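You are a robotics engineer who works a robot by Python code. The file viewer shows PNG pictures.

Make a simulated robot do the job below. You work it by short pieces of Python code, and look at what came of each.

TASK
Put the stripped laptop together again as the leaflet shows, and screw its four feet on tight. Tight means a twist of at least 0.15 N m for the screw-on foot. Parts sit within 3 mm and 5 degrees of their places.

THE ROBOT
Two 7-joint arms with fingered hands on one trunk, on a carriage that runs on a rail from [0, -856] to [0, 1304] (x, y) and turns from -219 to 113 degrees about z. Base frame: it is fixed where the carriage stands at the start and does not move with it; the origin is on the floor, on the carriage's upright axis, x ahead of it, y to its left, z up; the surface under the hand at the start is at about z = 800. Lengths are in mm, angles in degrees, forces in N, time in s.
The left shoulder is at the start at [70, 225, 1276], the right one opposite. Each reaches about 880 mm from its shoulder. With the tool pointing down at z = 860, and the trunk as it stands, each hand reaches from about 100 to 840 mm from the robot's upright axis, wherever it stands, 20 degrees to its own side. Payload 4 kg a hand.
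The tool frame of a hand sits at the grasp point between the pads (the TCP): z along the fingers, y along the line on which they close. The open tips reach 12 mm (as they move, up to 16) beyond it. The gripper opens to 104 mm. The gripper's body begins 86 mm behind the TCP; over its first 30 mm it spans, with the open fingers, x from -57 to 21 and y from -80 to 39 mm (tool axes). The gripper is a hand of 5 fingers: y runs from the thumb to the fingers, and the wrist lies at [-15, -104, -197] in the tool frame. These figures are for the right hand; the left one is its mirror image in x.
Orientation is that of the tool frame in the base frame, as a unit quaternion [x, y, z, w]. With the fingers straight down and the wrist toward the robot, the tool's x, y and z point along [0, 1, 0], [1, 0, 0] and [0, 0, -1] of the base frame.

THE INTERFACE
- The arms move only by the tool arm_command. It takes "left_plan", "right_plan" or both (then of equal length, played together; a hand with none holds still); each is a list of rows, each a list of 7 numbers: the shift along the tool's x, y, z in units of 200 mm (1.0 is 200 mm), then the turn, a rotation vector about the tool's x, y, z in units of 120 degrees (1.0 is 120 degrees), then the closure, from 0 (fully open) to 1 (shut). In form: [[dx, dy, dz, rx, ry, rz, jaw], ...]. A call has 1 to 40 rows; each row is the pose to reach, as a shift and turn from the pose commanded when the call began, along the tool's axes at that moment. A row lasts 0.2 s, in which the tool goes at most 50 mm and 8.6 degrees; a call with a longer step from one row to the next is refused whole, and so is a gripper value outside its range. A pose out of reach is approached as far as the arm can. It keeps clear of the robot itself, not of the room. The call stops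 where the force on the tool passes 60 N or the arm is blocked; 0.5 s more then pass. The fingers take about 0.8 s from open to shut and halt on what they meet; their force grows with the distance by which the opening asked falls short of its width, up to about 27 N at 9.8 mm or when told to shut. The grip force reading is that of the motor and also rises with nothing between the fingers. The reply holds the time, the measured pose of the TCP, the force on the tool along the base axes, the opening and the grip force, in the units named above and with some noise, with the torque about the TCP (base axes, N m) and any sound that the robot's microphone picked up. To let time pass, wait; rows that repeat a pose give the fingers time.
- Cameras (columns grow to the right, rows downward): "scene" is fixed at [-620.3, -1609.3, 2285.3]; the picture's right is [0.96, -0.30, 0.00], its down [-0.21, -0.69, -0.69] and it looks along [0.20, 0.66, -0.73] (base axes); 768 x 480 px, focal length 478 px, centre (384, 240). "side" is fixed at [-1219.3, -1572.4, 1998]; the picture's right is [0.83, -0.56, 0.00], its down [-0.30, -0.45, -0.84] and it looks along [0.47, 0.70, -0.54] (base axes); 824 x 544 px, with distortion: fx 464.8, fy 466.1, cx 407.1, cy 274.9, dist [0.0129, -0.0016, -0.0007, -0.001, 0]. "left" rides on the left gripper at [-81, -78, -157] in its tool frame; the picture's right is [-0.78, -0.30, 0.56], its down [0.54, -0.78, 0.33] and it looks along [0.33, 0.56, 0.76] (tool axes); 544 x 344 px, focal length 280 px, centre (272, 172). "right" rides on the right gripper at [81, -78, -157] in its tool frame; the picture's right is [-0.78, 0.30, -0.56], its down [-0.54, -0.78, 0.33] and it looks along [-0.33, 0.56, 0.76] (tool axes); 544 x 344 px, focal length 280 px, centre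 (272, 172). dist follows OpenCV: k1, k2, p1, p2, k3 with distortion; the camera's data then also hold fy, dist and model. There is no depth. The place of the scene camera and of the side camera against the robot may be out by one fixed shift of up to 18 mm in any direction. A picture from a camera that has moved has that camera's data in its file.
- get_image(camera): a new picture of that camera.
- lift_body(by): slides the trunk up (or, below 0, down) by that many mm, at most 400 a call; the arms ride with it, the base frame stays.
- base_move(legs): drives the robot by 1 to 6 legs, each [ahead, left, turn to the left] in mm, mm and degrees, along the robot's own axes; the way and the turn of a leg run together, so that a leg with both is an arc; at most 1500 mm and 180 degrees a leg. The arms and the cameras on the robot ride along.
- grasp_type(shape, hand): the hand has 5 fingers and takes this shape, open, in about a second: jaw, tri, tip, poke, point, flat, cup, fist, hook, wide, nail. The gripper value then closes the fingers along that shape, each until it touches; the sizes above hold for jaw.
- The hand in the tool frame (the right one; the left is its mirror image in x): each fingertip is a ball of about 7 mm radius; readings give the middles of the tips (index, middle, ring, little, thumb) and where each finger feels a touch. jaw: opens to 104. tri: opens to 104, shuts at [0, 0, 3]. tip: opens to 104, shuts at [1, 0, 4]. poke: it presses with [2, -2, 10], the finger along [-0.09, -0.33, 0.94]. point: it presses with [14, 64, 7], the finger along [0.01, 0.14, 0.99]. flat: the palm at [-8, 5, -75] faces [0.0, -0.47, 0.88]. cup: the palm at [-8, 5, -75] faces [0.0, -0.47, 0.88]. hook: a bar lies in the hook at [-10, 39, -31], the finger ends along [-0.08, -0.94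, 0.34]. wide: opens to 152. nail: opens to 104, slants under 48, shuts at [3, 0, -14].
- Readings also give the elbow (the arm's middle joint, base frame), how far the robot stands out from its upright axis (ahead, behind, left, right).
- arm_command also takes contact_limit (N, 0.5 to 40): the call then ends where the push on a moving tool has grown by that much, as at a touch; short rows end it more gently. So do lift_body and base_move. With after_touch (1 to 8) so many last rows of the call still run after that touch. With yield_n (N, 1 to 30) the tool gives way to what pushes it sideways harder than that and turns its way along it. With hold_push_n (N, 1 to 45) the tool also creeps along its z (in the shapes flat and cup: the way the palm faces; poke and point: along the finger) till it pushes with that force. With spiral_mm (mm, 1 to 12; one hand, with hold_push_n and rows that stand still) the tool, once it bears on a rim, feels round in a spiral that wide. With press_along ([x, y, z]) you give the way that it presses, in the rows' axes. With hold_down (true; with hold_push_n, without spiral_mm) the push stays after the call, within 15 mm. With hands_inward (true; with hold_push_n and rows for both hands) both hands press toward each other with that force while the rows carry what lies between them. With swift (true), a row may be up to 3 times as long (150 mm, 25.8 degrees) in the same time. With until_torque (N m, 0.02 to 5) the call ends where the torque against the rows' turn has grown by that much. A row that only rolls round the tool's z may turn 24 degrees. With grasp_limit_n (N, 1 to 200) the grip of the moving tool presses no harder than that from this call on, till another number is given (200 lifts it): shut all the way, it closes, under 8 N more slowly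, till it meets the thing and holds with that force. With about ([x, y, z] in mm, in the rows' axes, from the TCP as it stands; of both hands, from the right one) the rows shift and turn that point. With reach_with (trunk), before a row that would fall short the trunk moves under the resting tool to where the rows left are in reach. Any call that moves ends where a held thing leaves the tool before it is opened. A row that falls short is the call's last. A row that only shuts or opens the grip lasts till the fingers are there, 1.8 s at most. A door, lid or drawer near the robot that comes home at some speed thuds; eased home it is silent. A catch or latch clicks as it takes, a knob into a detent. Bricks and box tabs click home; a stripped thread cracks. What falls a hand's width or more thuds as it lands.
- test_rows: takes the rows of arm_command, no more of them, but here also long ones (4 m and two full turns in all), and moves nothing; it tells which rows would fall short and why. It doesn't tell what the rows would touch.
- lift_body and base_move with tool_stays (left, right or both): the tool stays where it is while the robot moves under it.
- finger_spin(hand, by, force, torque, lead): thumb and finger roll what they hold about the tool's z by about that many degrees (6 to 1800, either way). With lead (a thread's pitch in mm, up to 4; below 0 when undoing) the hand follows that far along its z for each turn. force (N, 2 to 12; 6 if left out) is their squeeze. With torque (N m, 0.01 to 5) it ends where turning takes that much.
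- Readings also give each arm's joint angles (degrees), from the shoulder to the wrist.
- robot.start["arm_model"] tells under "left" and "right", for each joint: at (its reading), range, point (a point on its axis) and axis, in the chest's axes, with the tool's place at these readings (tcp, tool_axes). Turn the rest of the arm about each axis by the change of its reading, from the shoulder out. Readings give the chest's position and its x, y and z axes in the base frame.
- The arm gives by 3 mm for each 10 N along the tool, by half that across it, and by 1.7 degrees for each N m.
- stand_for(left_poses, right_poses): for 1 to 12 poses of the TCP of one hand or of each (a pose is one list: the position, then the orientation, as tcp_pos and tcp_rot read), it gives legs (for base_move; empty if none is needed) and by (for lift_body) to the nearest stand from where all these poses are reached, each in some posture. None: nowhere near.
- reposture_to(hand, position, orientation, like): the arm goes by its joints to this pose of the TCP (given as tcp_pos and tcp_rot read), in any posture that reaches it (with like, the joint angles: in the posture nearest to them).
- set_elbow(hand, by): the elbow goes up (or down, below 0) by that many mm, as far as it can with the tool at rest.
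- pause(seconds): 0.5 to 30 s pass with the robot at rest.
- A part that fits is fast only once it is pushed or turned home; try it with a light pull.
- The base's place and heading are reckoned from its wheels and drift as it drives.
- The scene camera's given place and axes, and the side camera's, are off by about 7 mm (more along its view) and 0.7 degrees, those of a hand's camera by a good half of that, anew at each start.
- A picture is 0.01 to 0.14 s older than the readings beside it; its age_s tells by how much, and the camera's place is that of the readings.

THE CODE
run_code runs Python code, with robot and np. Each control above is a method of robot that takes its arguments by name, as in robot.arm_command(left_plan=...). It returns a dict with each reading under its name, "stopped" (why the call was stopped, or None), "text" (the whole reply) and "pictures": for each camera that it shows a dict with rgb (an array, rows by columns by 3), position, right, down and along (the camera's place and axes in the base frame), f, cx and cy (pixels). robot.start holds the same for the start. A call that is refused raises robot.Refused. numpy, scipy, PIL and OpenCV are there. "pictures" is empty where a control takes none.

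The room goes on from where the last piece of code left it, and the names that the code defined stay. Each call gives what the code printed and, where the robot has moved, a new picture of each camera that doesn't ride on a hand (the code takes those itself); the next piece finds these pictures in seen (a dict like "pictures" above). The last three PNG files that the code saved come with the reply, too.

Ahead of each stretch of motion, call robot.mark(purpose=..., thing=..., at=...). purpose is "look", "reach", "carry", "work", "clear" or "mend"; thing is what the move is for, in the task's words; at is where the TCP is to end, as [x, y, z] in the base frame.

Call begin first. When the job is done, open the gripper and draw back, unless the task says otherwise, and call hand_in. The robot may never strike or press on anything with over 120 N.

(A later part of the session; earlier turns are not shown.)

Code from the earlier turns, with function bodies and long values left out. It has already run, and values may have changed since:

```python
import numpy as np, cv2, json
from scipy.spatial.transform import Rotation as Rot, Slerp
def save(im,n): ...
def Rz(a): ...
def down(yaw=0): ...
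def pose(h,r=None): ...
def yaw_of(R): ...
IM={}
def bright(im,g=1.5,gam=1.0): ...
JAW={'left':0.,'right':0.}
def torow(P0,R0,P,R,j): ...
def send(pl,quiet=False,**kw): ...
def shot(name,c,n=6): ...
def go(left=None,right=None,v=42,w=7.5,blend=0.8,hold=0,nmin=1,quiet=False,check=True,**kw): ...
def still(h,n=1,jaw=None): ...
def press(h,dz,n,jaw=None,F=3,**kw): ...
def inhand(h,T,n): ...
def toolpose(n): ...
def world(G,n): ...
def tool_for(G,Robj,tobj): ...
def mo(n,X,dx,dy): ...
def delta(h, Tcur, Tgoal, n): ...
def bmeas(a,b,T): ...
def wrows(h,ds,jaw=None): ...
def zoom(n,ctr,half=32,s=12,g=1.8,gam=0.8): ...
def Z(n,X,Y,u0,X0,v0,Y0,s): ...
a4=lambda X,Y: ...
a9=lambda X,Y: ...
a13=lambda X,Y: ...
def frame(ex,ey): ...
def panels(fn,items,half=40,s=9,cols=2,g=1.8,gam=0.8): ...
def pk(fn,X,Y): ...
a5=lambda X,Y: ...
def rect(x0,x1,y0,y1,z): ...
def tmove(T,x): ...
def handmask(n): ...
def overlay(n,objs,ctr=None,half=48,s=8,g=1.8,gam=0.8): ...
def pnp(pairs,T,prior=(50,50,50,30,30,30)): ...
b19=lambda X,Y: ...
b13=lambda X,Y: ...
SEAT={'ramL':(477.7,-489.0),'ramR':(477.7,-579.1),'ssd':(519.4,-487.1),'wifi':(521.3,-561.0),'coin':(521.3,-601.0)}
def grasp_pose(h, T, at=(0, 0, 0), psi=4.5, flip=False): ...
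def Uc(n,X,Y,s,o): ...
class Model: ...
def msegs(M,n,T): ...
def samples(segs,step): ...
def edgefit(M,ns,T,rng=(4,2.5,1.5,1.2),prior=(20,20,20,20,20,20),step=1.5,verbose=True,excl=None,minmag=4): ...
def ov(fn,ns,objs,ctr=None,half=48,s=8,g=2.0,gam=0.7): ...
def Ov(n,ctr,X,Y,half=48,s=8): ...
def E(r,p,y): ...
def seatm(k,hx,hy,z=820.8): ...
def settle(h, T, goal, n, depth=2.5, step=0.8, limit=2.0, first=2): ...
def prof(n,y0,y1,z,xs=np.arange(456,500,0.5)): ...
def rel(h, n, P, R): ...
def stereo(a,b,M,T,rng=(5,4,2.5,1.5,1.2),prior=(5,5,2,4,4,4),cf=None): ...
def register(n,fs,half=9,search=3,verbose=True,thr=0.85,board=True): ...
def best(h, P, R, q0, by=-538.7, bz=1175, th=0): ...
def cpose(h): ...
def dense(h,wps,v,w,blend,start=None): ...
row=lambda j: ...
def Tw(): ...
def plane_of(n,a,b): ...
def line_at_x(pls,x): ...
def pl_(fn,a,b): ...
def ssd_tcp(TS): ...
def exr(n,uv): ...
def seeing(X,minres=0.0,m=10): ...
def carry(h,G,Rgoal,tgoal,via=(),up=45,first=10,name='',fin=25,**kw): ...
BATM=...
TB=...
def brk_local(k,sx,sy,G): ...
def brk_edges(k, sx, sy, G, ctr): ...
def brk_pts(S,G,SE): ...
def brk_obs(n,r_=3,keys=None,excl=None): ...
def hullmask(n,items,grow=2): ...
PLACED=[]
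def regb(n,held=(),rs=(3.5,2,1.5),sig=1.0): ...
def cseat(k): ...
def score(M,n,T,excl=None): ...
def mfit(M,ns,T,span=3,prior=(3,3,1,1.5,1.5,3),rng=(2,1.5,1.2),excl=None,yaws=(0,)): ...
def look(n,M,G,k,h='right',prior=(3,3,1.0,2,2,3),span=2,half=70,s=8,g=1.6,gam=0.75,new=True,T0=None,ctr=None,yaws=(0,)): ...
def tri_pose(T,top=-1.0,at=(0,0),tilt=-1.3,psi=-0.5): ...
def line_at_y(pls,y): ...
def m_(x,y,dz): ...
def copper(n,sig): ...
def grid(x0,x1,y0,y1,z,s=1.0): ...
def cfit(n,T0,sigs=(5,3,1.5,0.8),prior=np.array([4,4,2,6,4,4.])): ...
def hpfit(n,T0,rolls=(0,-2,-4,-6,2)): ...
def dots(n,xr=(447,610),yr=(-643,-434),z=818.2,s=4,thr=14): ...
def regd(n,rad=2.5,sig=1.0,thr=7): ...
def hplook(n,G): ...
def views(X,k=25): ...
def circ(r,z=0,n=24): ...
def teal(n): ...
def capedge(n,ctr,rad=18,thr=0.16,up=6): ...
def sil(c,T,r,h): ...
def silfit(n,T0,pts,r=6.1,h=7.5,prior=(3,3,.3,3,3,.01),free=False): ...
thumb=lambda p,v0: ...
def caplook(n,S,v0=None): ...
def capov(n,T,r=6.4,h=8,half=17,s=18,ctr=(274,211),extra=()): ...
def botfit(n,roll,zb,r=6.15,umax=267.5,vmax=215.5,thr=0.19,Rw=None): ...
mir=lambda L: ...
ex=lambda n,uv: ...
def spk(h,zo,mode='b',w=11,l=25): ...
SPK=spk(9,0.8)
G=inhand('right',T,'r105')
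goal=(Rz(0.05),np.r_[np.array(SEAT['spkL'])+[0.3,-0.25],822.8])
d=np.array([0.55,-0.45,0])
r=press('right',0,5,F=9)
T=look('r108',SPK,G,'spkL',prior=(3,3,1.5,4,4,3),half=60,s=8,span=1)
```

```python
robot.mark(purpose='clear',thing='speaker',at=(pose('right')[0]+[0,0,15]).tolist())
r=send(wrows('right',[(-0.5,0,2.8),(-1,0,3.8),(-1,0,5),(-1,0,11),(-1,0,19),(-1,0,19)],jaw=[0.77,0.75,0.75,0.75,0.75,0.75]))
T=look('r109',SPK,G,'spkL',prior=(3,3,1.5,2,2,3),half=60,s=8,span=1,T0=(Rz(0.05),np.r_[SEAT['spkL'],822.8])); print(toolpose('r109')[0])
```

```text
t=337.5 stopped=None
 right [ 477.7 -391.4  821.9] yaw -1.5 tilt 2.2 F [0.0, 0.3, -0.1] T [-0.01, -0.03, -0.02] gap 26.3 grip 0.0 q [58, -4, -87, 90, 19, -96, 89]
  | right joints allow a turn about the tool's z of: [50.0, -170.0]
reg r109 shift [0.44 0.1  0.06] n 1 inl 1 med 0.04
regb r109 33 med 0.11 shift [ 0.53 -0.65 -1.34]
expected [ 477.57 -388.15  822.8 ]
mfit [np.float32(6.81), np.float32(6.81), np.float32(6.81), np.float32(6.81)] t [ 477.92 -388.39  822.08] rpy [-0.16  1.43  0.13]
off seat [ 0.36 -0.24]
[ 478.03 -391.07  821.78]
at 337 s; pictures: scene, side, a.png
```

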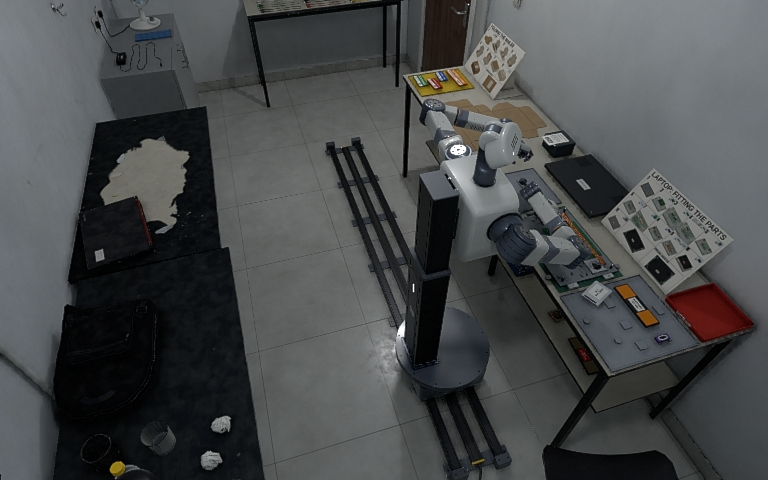

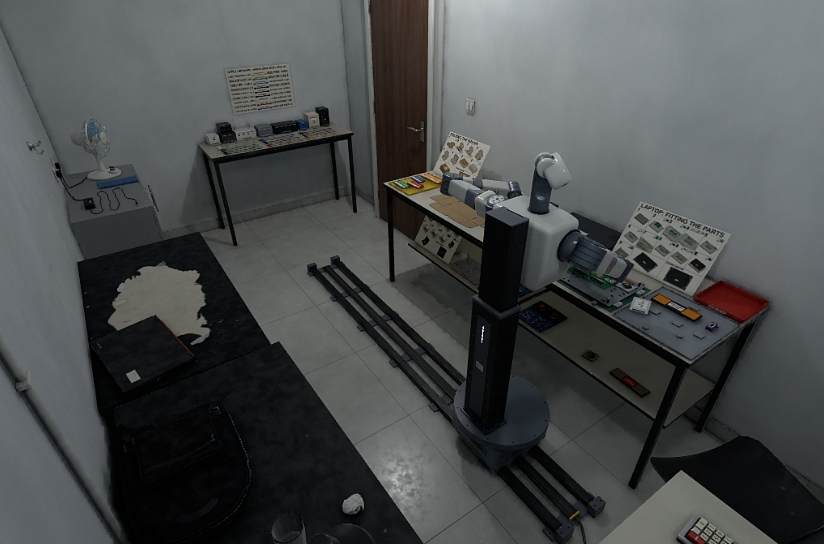

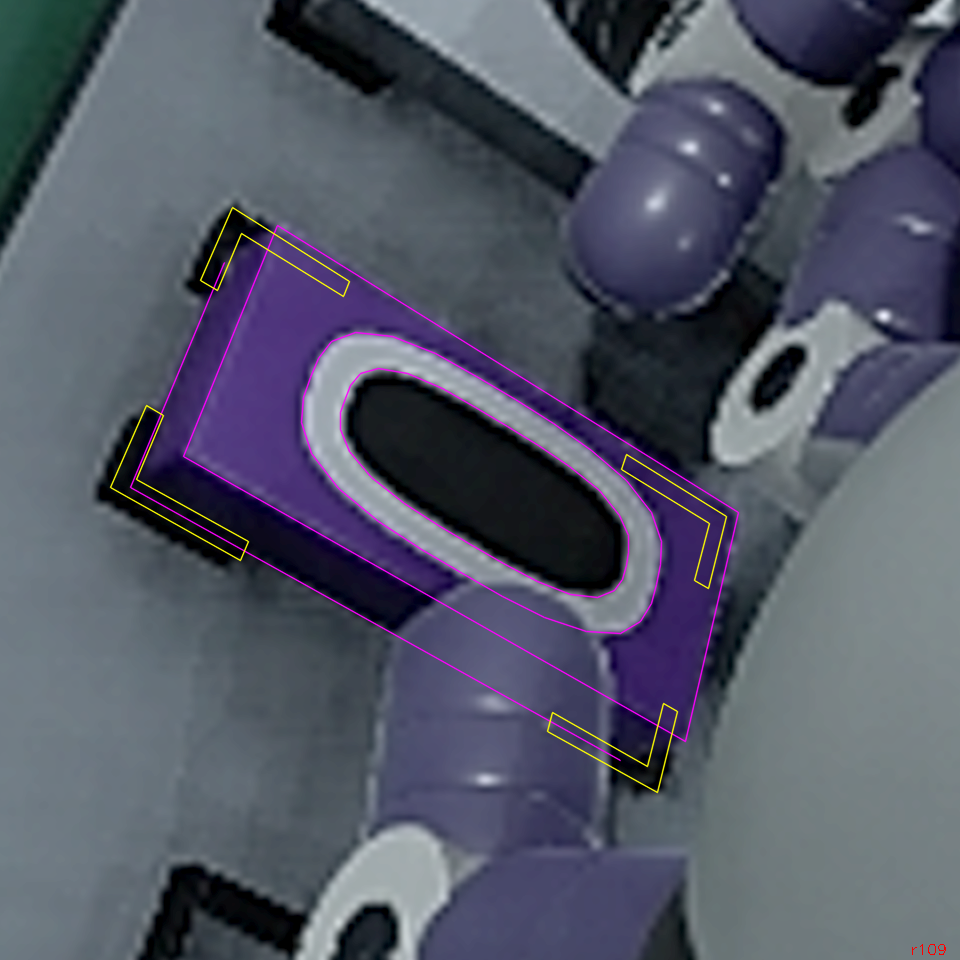

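```python
robot.mark(purpose='work',thing='speaker',at=(pose('right')[0]-[0,0,6]).tolist())
r=send(wrows('right',[(0.7,0,0),(0.7,0,-1),(0.7,0,-3)],jaw=[0.93,0.93,0.93]),quiet=True)
r=send(wrows('right',[(0,0,-z) for z in (1.5,3,4.5,6)]),contact_limit=2.0)
r=press('right',0,6,F=14); print(r.get('right_touch'))
```

```text
t=340.9 stopped=stopped in row 4 (right hand): the force on the tool changed by as much as was asked; the commanded pose now lies on the row's line, as far along as the tool got
 right [ 478.3 -390.6  815.9] yaw -1.3 tilt 2.1 F [0.0, 0.7, 0.1] T [0.02, 0.03, 0.02] gap 8.5 grip 0.1 q [58, -4, -87, 90, 19, -95, 89]
  | right_touch: [-, -, -, -, [3.2, -12.0, -6.9]]
  | right joints allow a turn about the tool's z of: [50.0, -170.0]
  | stopped in row 4 (right hand): the force on the tool changed by as much as was asked; the commanded pose now lies on the row's line, as far along as the tool got
t=342.7 stopped=None
 right [ 480.5 -389.8  813.6] yaw -1.5 tilt 2.5 F [1.6, -1.8, 10.9] T [0.02, -0.04, -0.05] gap 6.9 grip 2.5 q [58, -4, -87, 89, 18, -94, 90]
  | left_mean force: [0.12, -0.12, -0.25]
  | right_mean force: [-0.07, -1.06, 10.15]
  | right_touch: [[7.2, 8.6, -10.2], -, -, -, [0.7, -7.9, -10.1]]
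  | right joints allow a turn about the tool's z of: [30.0, -170.0]
[[7.2, 8.6, -10.2], None, None, None, [0.7, -7.9, -10.1]]
at 343 s; pictures: scene, side
```

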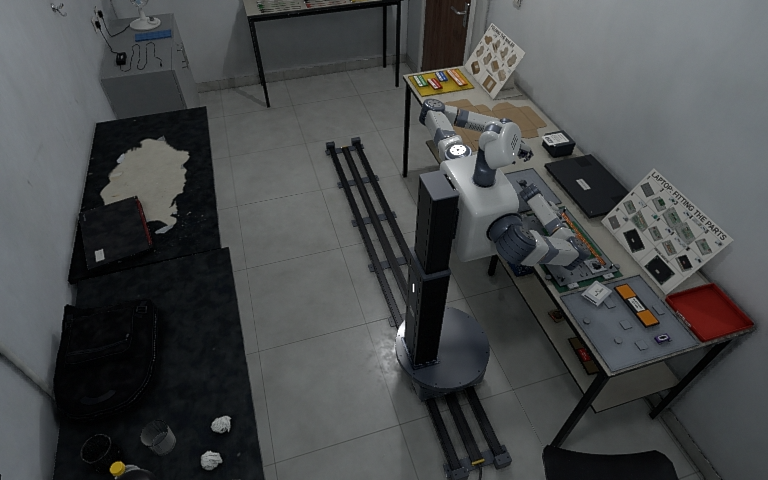

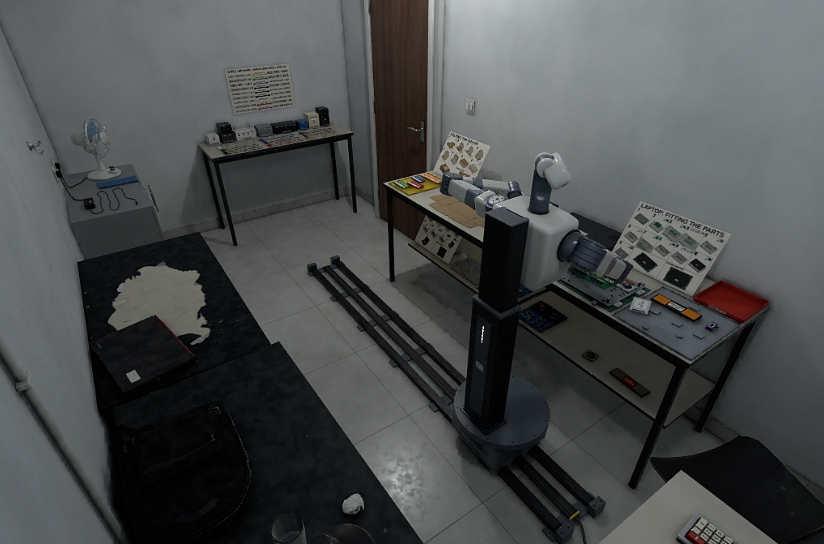

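```python
PLACED.append((SPK,(Rz(0.05),np.r_[SEAT['spkL'],822.8])))
P0,R0=cpose('right'); Pm,_=pose('right')
Rt=down(-92); Pt=np.array([576,-1042.3,822+11])-Rt@np.array([2.4,-0.8,-6.8])
sl=Slerp([0,1],Rot.from_matrix([R0,Rt]))
W=[(Pm+[0,0,4],R0,JAW['right'],6),(Pm+[0,0,12],R0,JAW['right'],14),(Pm+[3,-10,38],R0,0.85,30),(np.array([515,-650,880.]),sl(0.2).as_matrix(),0.7),(np.array([555,-880,880.]),sl(0.7).as_matrix(),0.7),(Pt+[-3,25,38],Rt,0.7),(Pt+[0,0,16],Rt,0.7),(Pt,Rt,0.7,13)]
robot.mark(purpose='reach',thing='speaker',at=Pt.tolist())
r=go(right=W,hold=1)
shot('r110','right',6); print(toolpose('r110')[0])
TB2=mfit(SPK,['r110'],(Rz(90),np.array([576,-1042.3,821.])),span=5,prior=(3,3,3,6,6,3),yaws=(-2,0,2))
ov('a',['r110'],[(SPK,TB2)],half=60,s=8,g=1.4)
save(bright(cv2.resize(IM['r110']['rgb'],None,fx=2,fy=2,interpolation=cv2.INTER_CUBIC),1.4,0.8),'b.png')
```

```text
t=347.7 stopped=None
 right [  570.  -1045.5   826.4] yaw -92.2 tilt 0.7 F [-0.2, 0.5, -0.3] T [0.02, 0.01, 0.0] gap 30.6 grip 0.1 q [52, 53, -57, 77, 33, -100, 109]
  | right joints allow a turn about the tool's z of: [70.0, -180.0]
[  568.8  -1044.88   827.37]
mfit [np.float32(6.32), np.float32(6.32), np.float32(6.32), np.float32(6.32)] t [  577.26 -1041.84   821.52] rpy [-1.7   0.82 91.02]
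at 348 s; pictures: scene, side, a.png, b.png
```

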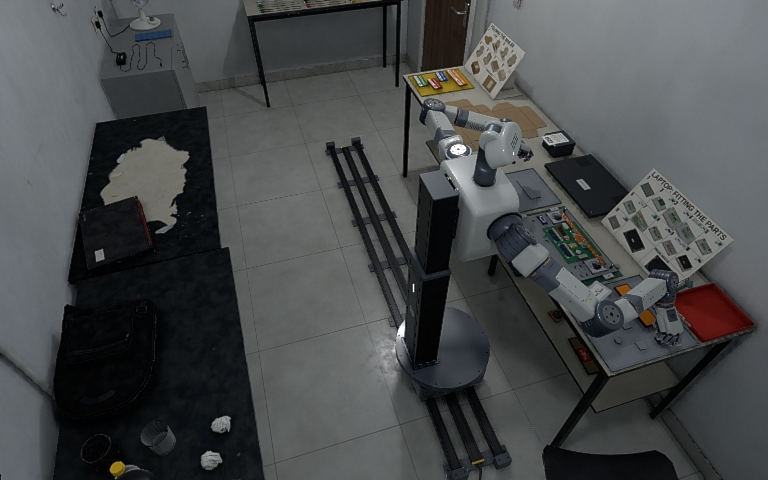

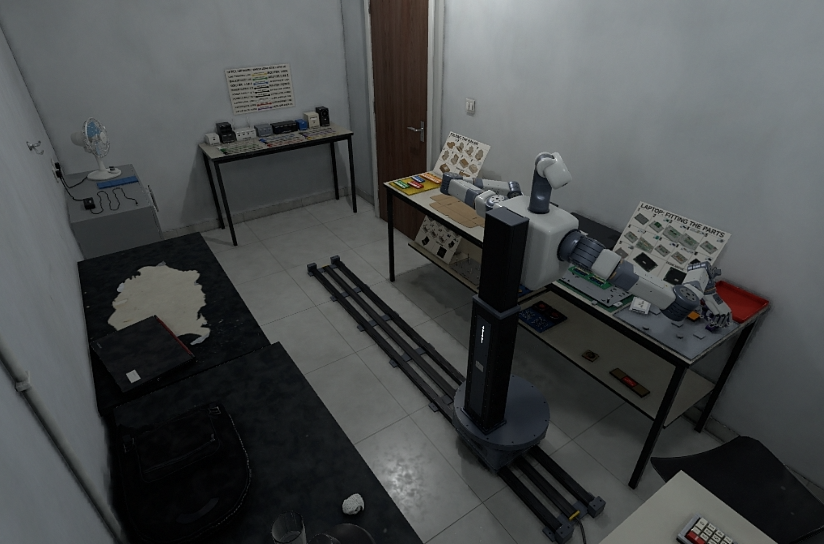

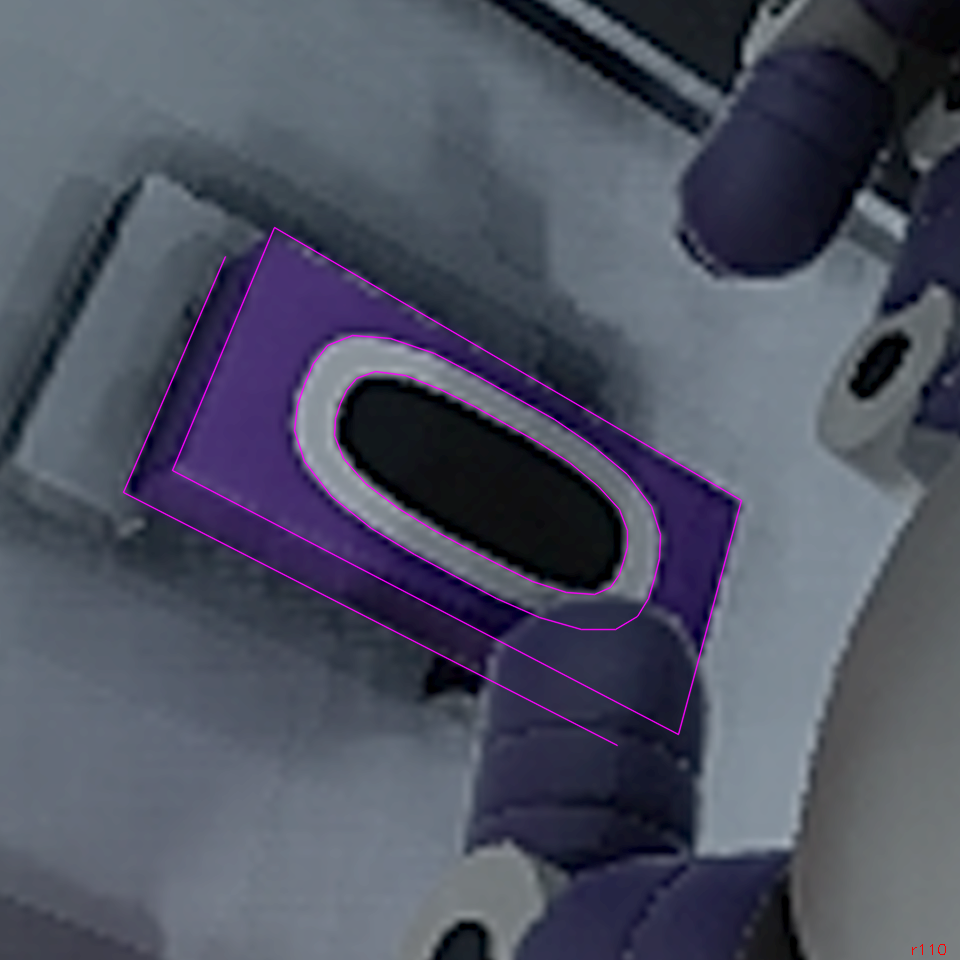

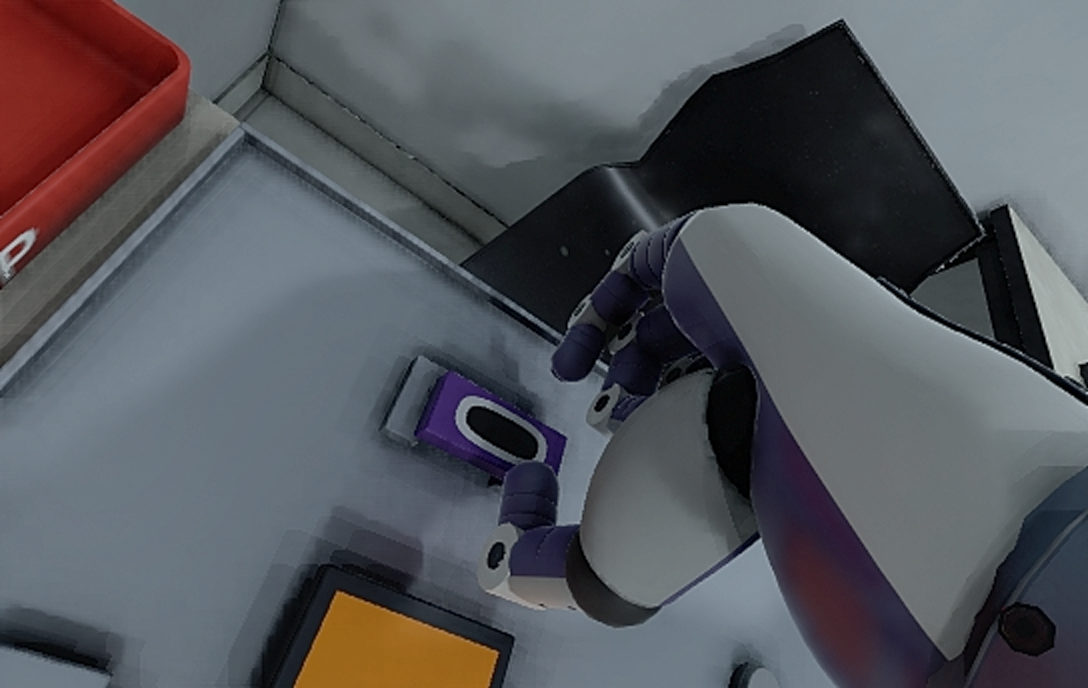

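```python
TB3=mfit(SPK,['r110','r92','r94'],TB2,span=1,prior=(3,3,3,6,6,3))
Rt=down(TB3 and (Rot.from_matrix(TB3[0]).as_euler('xyz',degrees=True)[2]-180-1.5)); Pt=np.r_[TB3[1][:2],TB3[1][2]-8.8]-Rt@np.array([2.2,-0.8,-6.8])
Pg,Rg=rel('right','r110',Pt,Rt); print(Pg,yaw_of(Rg))
robot.mark(purpose='reach',thing='speaker',at=Pg.tolist())
P0,R0=pose('right')
rows=[torow(P0,R0,Pg+[0,0,z],Rg,0.70) for z in (15,11,7,3.5,1,0,0)]
r=send({'right_plan':rows},contact_limit=2.0); print(r.get('right_touch'))
shot('r111','right',4); T=mfit(SPK,['r111'],TB3,span=2,prior=(3,3,.5,1,1,3)); G=inhand('right',T,'r111'); print(G[1])
ov('a',['r111'],[(SPK,T)],half=60,s=7,g=1.4)
```

```text
mfit [np.float32(19.57), np.float32(19.56), np.float32(19.56), np.float32(19.55)] t [  577.44 -1042.25   821.58] rpy [ 0.45 -1.05 90.82]
[  576.43 -1043.64   805.01] -90.42865119941446
t=349.5 stopped=None
 right [  577.9 -1043.1   805. ] yaw -90.7 tilt 0.1 F [-0.7, 0.3, -0.5] T [-0.01, 0.02, 0.02] gap 30.6 grip 0.0 q [51, 51, -57, 74, 32, -96, 108]
  | right joints allow a turn about the tool's z of: [60.0, -170.0]
None
mfit [np.float32(5.51), np.float32(5.5), np.float32(5.5), np.float32(5.5)] t [  577.78 -1042.82   821.38] rpy [-0.71 -0.87 91.11]
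[  1.04  -0.66 -15.07]
at 350 s; pictures: scene, side, a.png
```

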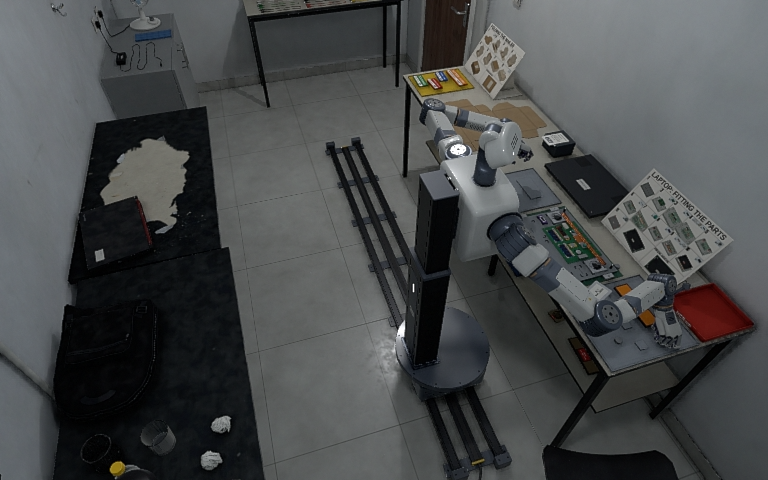

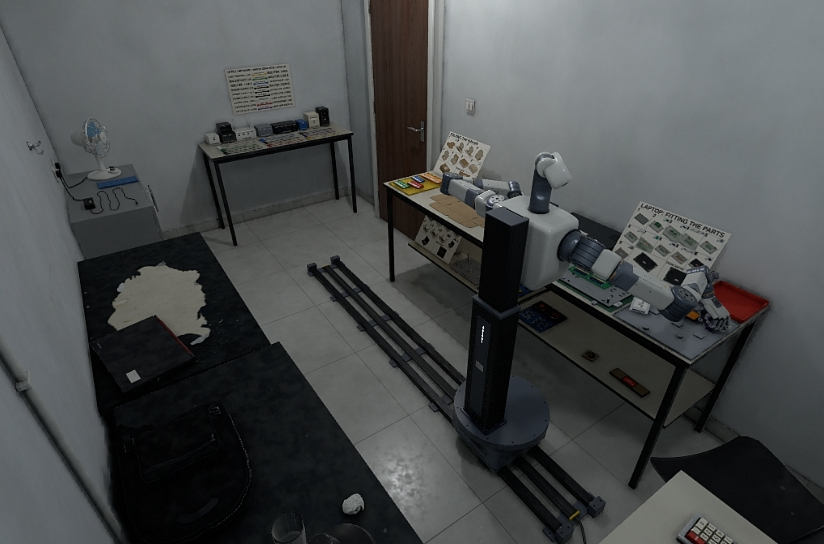

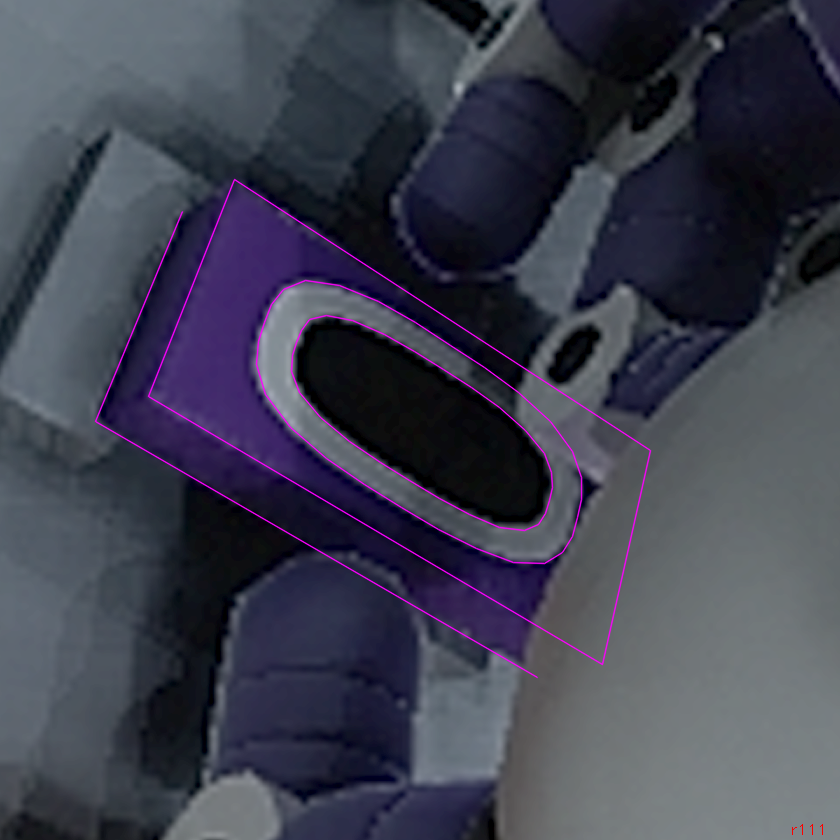

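```python
r=send(wrows('right',[(-0.5,0,-0.7)]*2,jaw=1.0),grasp_limit_n=7); print(r.get('right_touch'))
if r['right_grasp_force']<4: r=send(still('right',2)); print(r.get('right_touch'))
robot.mark(purpose='carry',thing='speaker',at=[477.7,-690,810])
r=send(wrows('right',[(0,0,z) for z in (4,11,11)])); print(r.get('right_touch'),r['right_fingertips'])
shot('r112','right',5); T=mfit(SPK,['r112'],world(G,'r112'),span=2,prior=(3,3,1.5,5,5,3),yaws=(-3,0,3)); G=inhand('right',T,'r112'); print(G[1])
ov('a',['r112'],[(SPK,T)],half=60,s=7,g=1.4)
```

```text
t=351.0 stopped=None
 right [  577.7 -1043.    805.1] yaw -90.7 tilt 0.1 F [-1.2, -0.4, 2.6] T [0.02, 0.0, -0.01] gap 16.4 grip 6.7 q [51, 51, -57, 74, 32, -96, 108]
  | right_touch: [[1.4, 10.2, -10.8], -, -, -, [2.1, -11.8, -14.2]]
  | right joints allow a turn about the tool's z of: [60.0, -170.0]
[[1.4, 10.2, -10.8], None, None, None, [2.1, -11.8, -14.2]]
t=351.8 stopped=None
 right [  575.7 -1042.8   816.3] yaw -90.6 tilt 0.1 F [-0.9, 0.4, 0.1] T [0.01, -0.03, 0.01] gap 15.7 grip 7.1 q [52, 52, -57, 75, 32, -98, 108]
  | right_touch: [[1.8, 10.3, -10.7], -, -, -, [1.8, -11.7, -12.8]]
  | right joints allow a turn about the tool's z of: [70.0, -170.0]
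[[1.8, 10.3, -10.7], None, None, None, [1.8, -11.7, -12.8]] [[3.6, 15.5, -13.2], [-8.6, -2.4, -57.6], [-24.9, -5.7, -65.0], [-36.8, -6.1, -70.4], [3.3, -17.6, -14.5]]
mfit [np.float32(6.14), np.float32(6.14), np.float32(6.13), np.float32(6.13)] t [  576.27 -1041.62   832.25] rpy [-1.41 -1.39 90.56]
[  1.39  -0.48 -14.52]
at 352 s; pictures: scene, side, a.png
```

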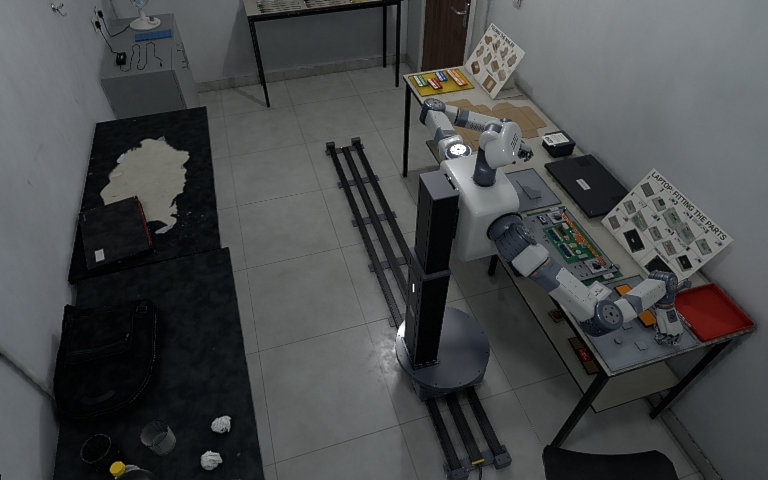

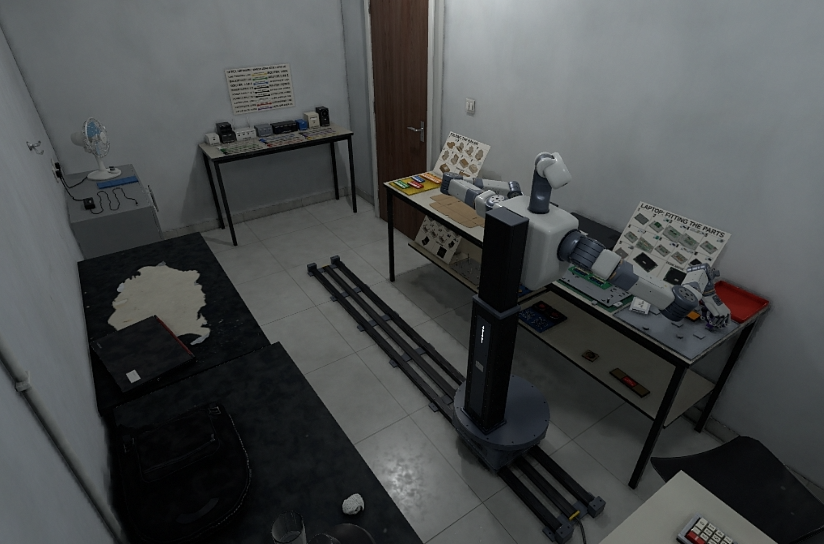

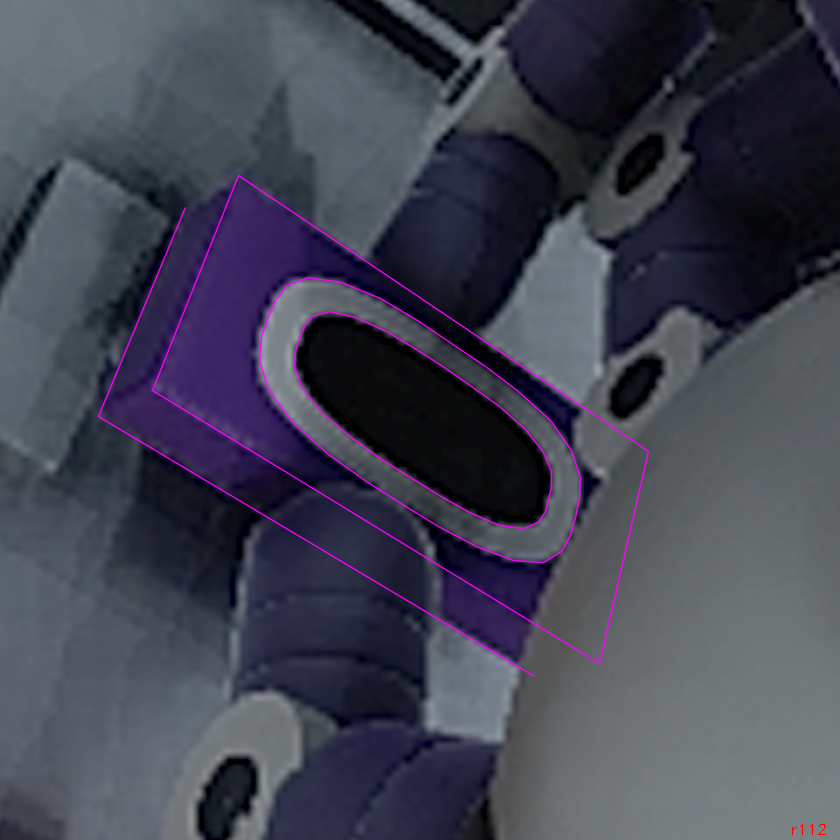

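```python
G=(G[0]@Rz(180),G[1])
r=carry('right',G,Rz(0.05),np.r_[SEAT['spkR'],829.0],via=[(525,-860,872)],up=35,first=8,name='speaker',fin=25)
print(r.get('right_touch'))
T=look('r113',SPK,G,'spkR',prior=(3,3,1.0,4,4,3),half=60,s=8,yaws=(-2,0,2)); print(inhand('right',T,'r113')[1])
save(bright(cv2.resize(IM['r113']['rgb'],None,fx=2,fy=2,interpolation=cv2.INTER_CUBIC),1.3,0.8),'b.png')
```

```text
t=355.7 stopped=None
 right [ 479.8 -691.6  816.2] yaw -0.6 tilt 2.2 F [0.2, 0.1, -0.7] T [-0.01, 0.0, -0.03] gap 15.5 grip 7.0 q [49, 47, -76, 124, 20, -82, 76]
  | right_touch: [[1.9, 9.7, -10.6], -, -, -, [2.6, -11.7, -13.5]]
  | right joints allow a turn about the tool's z of: [90.0, -240.0]
[[1.9, 9.7, -10.6], None, None, None, [2.6, -11.7, -13.5]]
reg r113 shift [-0.78 -0.79  0.4 ] n 4 inl 3 med 0.32
regb r113 26 med 0.21 shift [ 0.81  1.   -1.09]
expected [ 478.02 -689.76  830.95]
mfit [np.float32(6.56), np.float32(6.54), np.float32(6.54), np.float32(6.52)] t [ 478.25 -689.59  830.77] rpy [-0.49 -0.02 -0.47]
off seat [ 0.53 -1.12]
[  1.56  -0.26 -14.34]
at 356 s; pictures: scene, side, a.png, b.png
```

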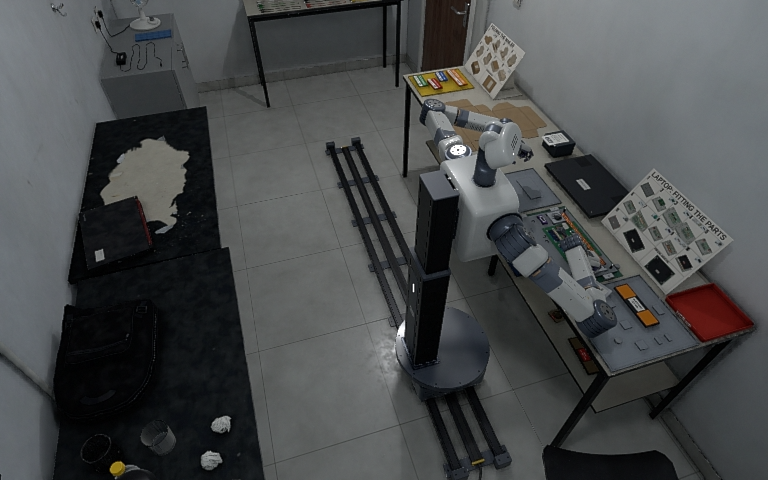

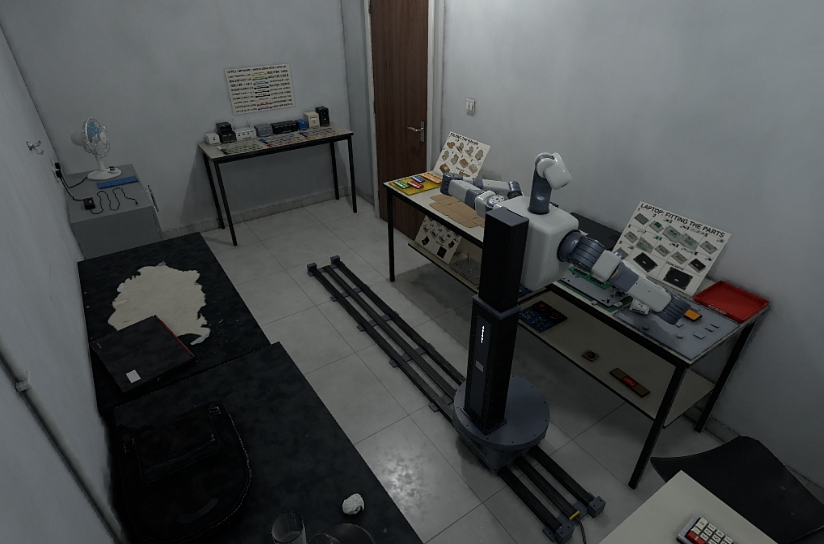

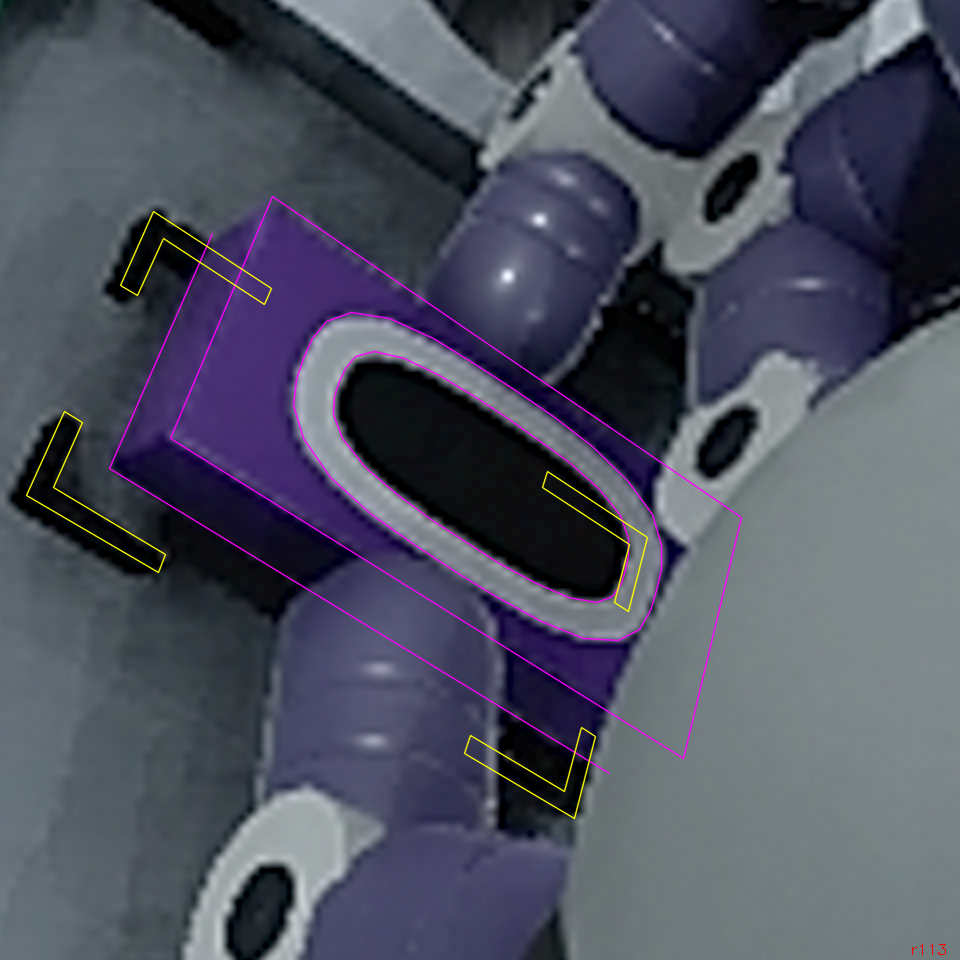

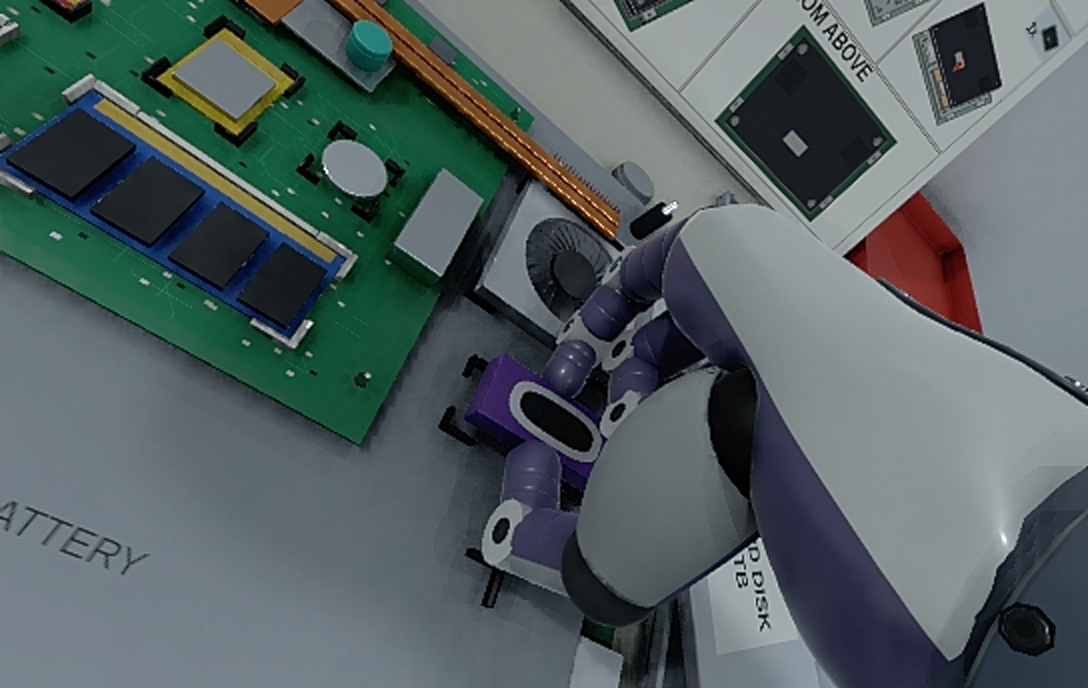

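```python
G=inhand('right',T,'r113')
goal=(Rz(0.05),np.r_[np.array(SEAT['spkR'])+[0.1,0.0],822.8])
r=settle('right',T,goal,'r113',depth=2.5,step=1.2,limit=2.5); print(r.get('right_touch'))
T=look('r114',SPK,G,'spkR',prior=(3,3,1.0,4,4,3),half=60,s=8,span=1); print(inhand('right',T,'r114')[1])
```

```text
t=357.9 stopped=stopped in row 8 (right hand): the force on the tool changed by as much as was asked; the commanded pose now lies on the row's line, as far along as the tool got
 right [ 479.1 -689.7  809.3] yaw -0.5 tilt 1.7 F [-0.1, 0.4, -0.3] T [-0.02, 0.0, 0.0] gap 16.1 grip 6.7 q [48, 48, -76, 123, 20, -80, 76]
  | right_touch: [[0.2, 9.8, -9.7], -, -, -, [1.3, -12.5, -13.1]]
  | right joints allow a turn about the tool's z of: [90.0, -240.0]
  | stopped in row 8 (right hand): the force on the tool changed by as much as was asked; the commanded pose now lies on the row's line, as far along as the tool got
[[0.2, 9.8, -9.7], None, None, None, [1.3, -12.5, -13.1]]
reg r114 shift [-0.97 -0.25  0.74] n 4 inl 3 med 0.38
regb r114 16 med 0.08 shift [ 0.74  1.19 -0.77]
expected [ 477.33 -687.89  824.97]
mfit [np.float32(6.73), np.float32(6.73), np.float32(6.73), np.float32(6.73)] t [ 477.54 -688.48  824.84] rpy [0.18 0.91 0.28]
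off seat [-0.18 -0.01]
[  0.98  -0.04 -14.19]
at 358 s; pictures: scene, side, a.png
```

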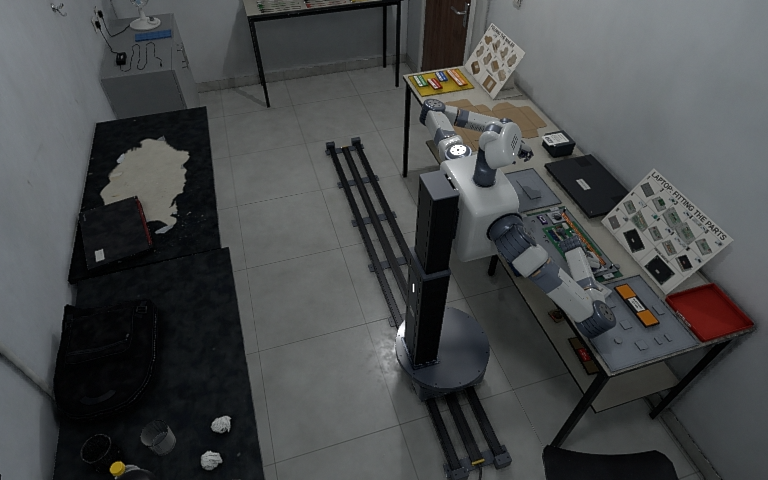

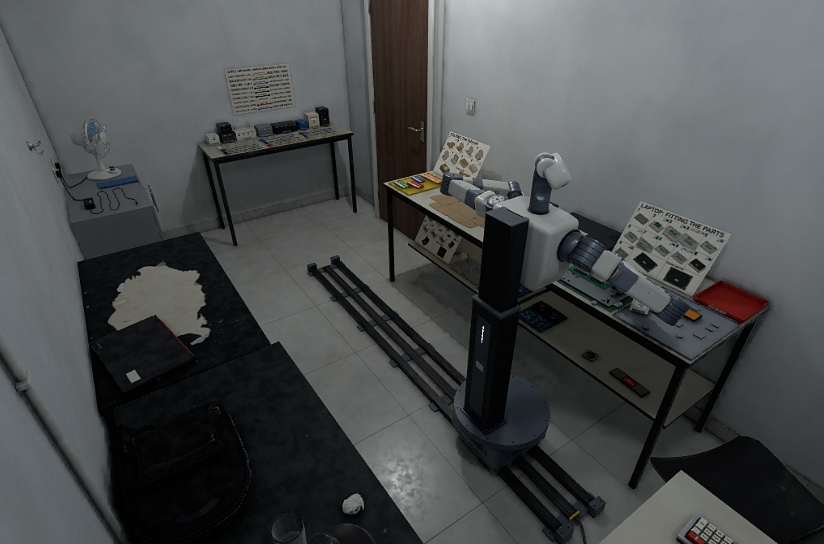

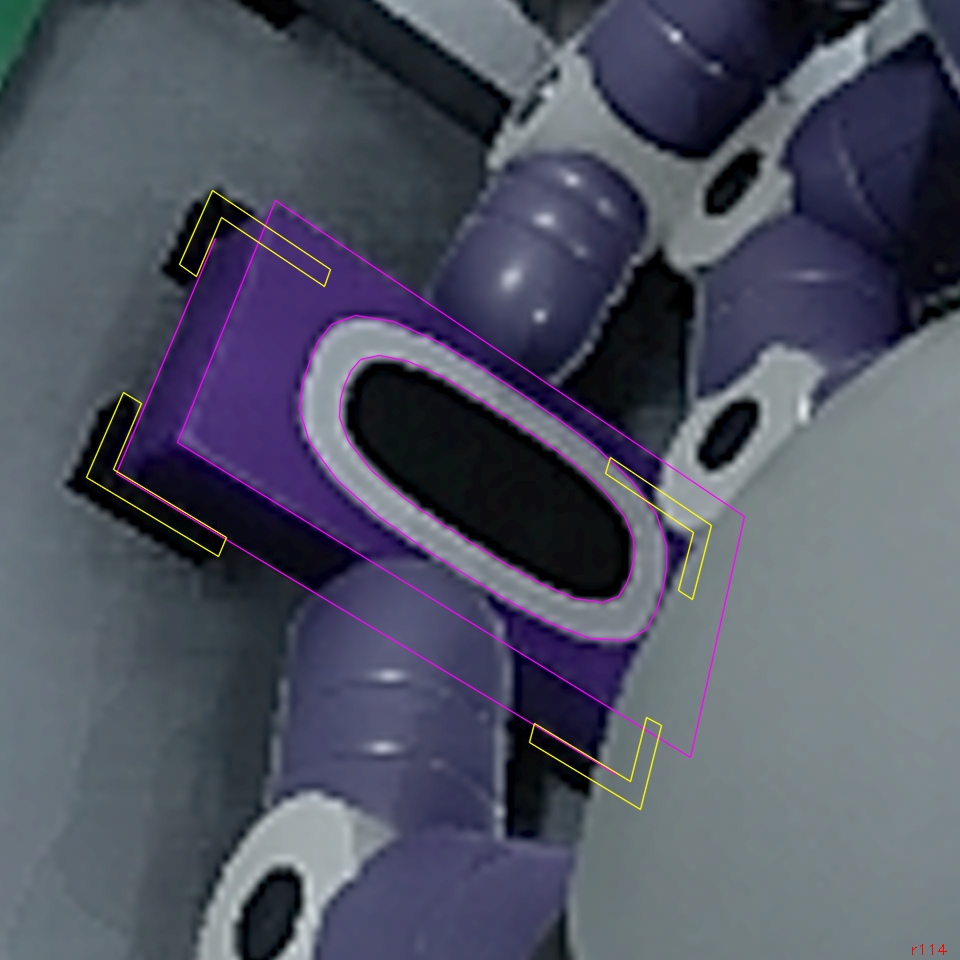

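```python
robot.mark(purpose='clear',thing='speaker',at=(pose('right')[0]+[0,0,25]).tolist())
r=send(wrows('right',[(0,0,0),(-0.3,0,0.4),(-0.8,0,1.5),(-0.8,0,7),(-0.8,0,17),(-0.8,0,22)],jaw=[0.79,0.77,0.76,0.76,0.76,0.76]))
T=look('r115',SPK,G,'spkR',prior=(3,3,2.5,3,3,3),half=60,s=8,span=1,T0=(Rz(0.05),np.r_[SEAT['spkR'],822.8])); print(toolpose('r115')[0])
print(vars(BATM)); print(TB[1],views((579,-893,820),8))
```

```text
t=360.0 stopped=None
 right [ 475.7 -689.   832.4] yaw -0.3 tilt 1.6 F [-0.1, -0.2, -0.2] T [-0.01, 0.01, 0.0] gap 24.5 grip 0.1 q [49, 48, -74, 126, 22, -83, 75]
  | right joints allow a turn about the tool's z of: [40.0, -240.0]
reg r115 shift [-1.55 -1.45  0.2 ] n 4 inl 3 med 0.28
regb r115 19 med 0.17 shift [-0.05  0.83 -0.17]
expected [ 477.72 -688.47  822.8 ]
mfit [np.float32(6.53), np.float32(6.52), np.float32(6.52), np.float32(6.52)] t [ 478.02 -688.9   821.9 ] rpy [-0.33  1.42 -0.07]
off seat [ 0.29 -0.43]
[ 476.42 -689.91  832.3 ]
{'boxes': [(-30, 30, -95, 95, -7, 0, 's'), (-25.7, 25.7, 34, 90.5, 0, 0.2, 't'), (-25.7, 25.7, -90.5, -34, 0, 0.2, 't'), (-15.6, 15.6, -29.5, 29.5, 0, 0.2, 't')], 'lines': [], 'cyls': []}
[ 579.44 -893.33  821.16] [(2.24, 'r71', [578, -873, 968]), (2.04, 'r70', [577, -856, 977]), (1.0, 'r58', [414, -967, 991]), (0.95, 'r65', [413, -950, 975]), (0.94, 'r62', [409, -931, 975]), (0.94, 'r61', [419, -925, 1020]), (0.93, 'r41', [420, -872, 976]), (0.92, 'r42', [420, -871, 991])]
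at 360 s; pictures: scene, side, a.png
```

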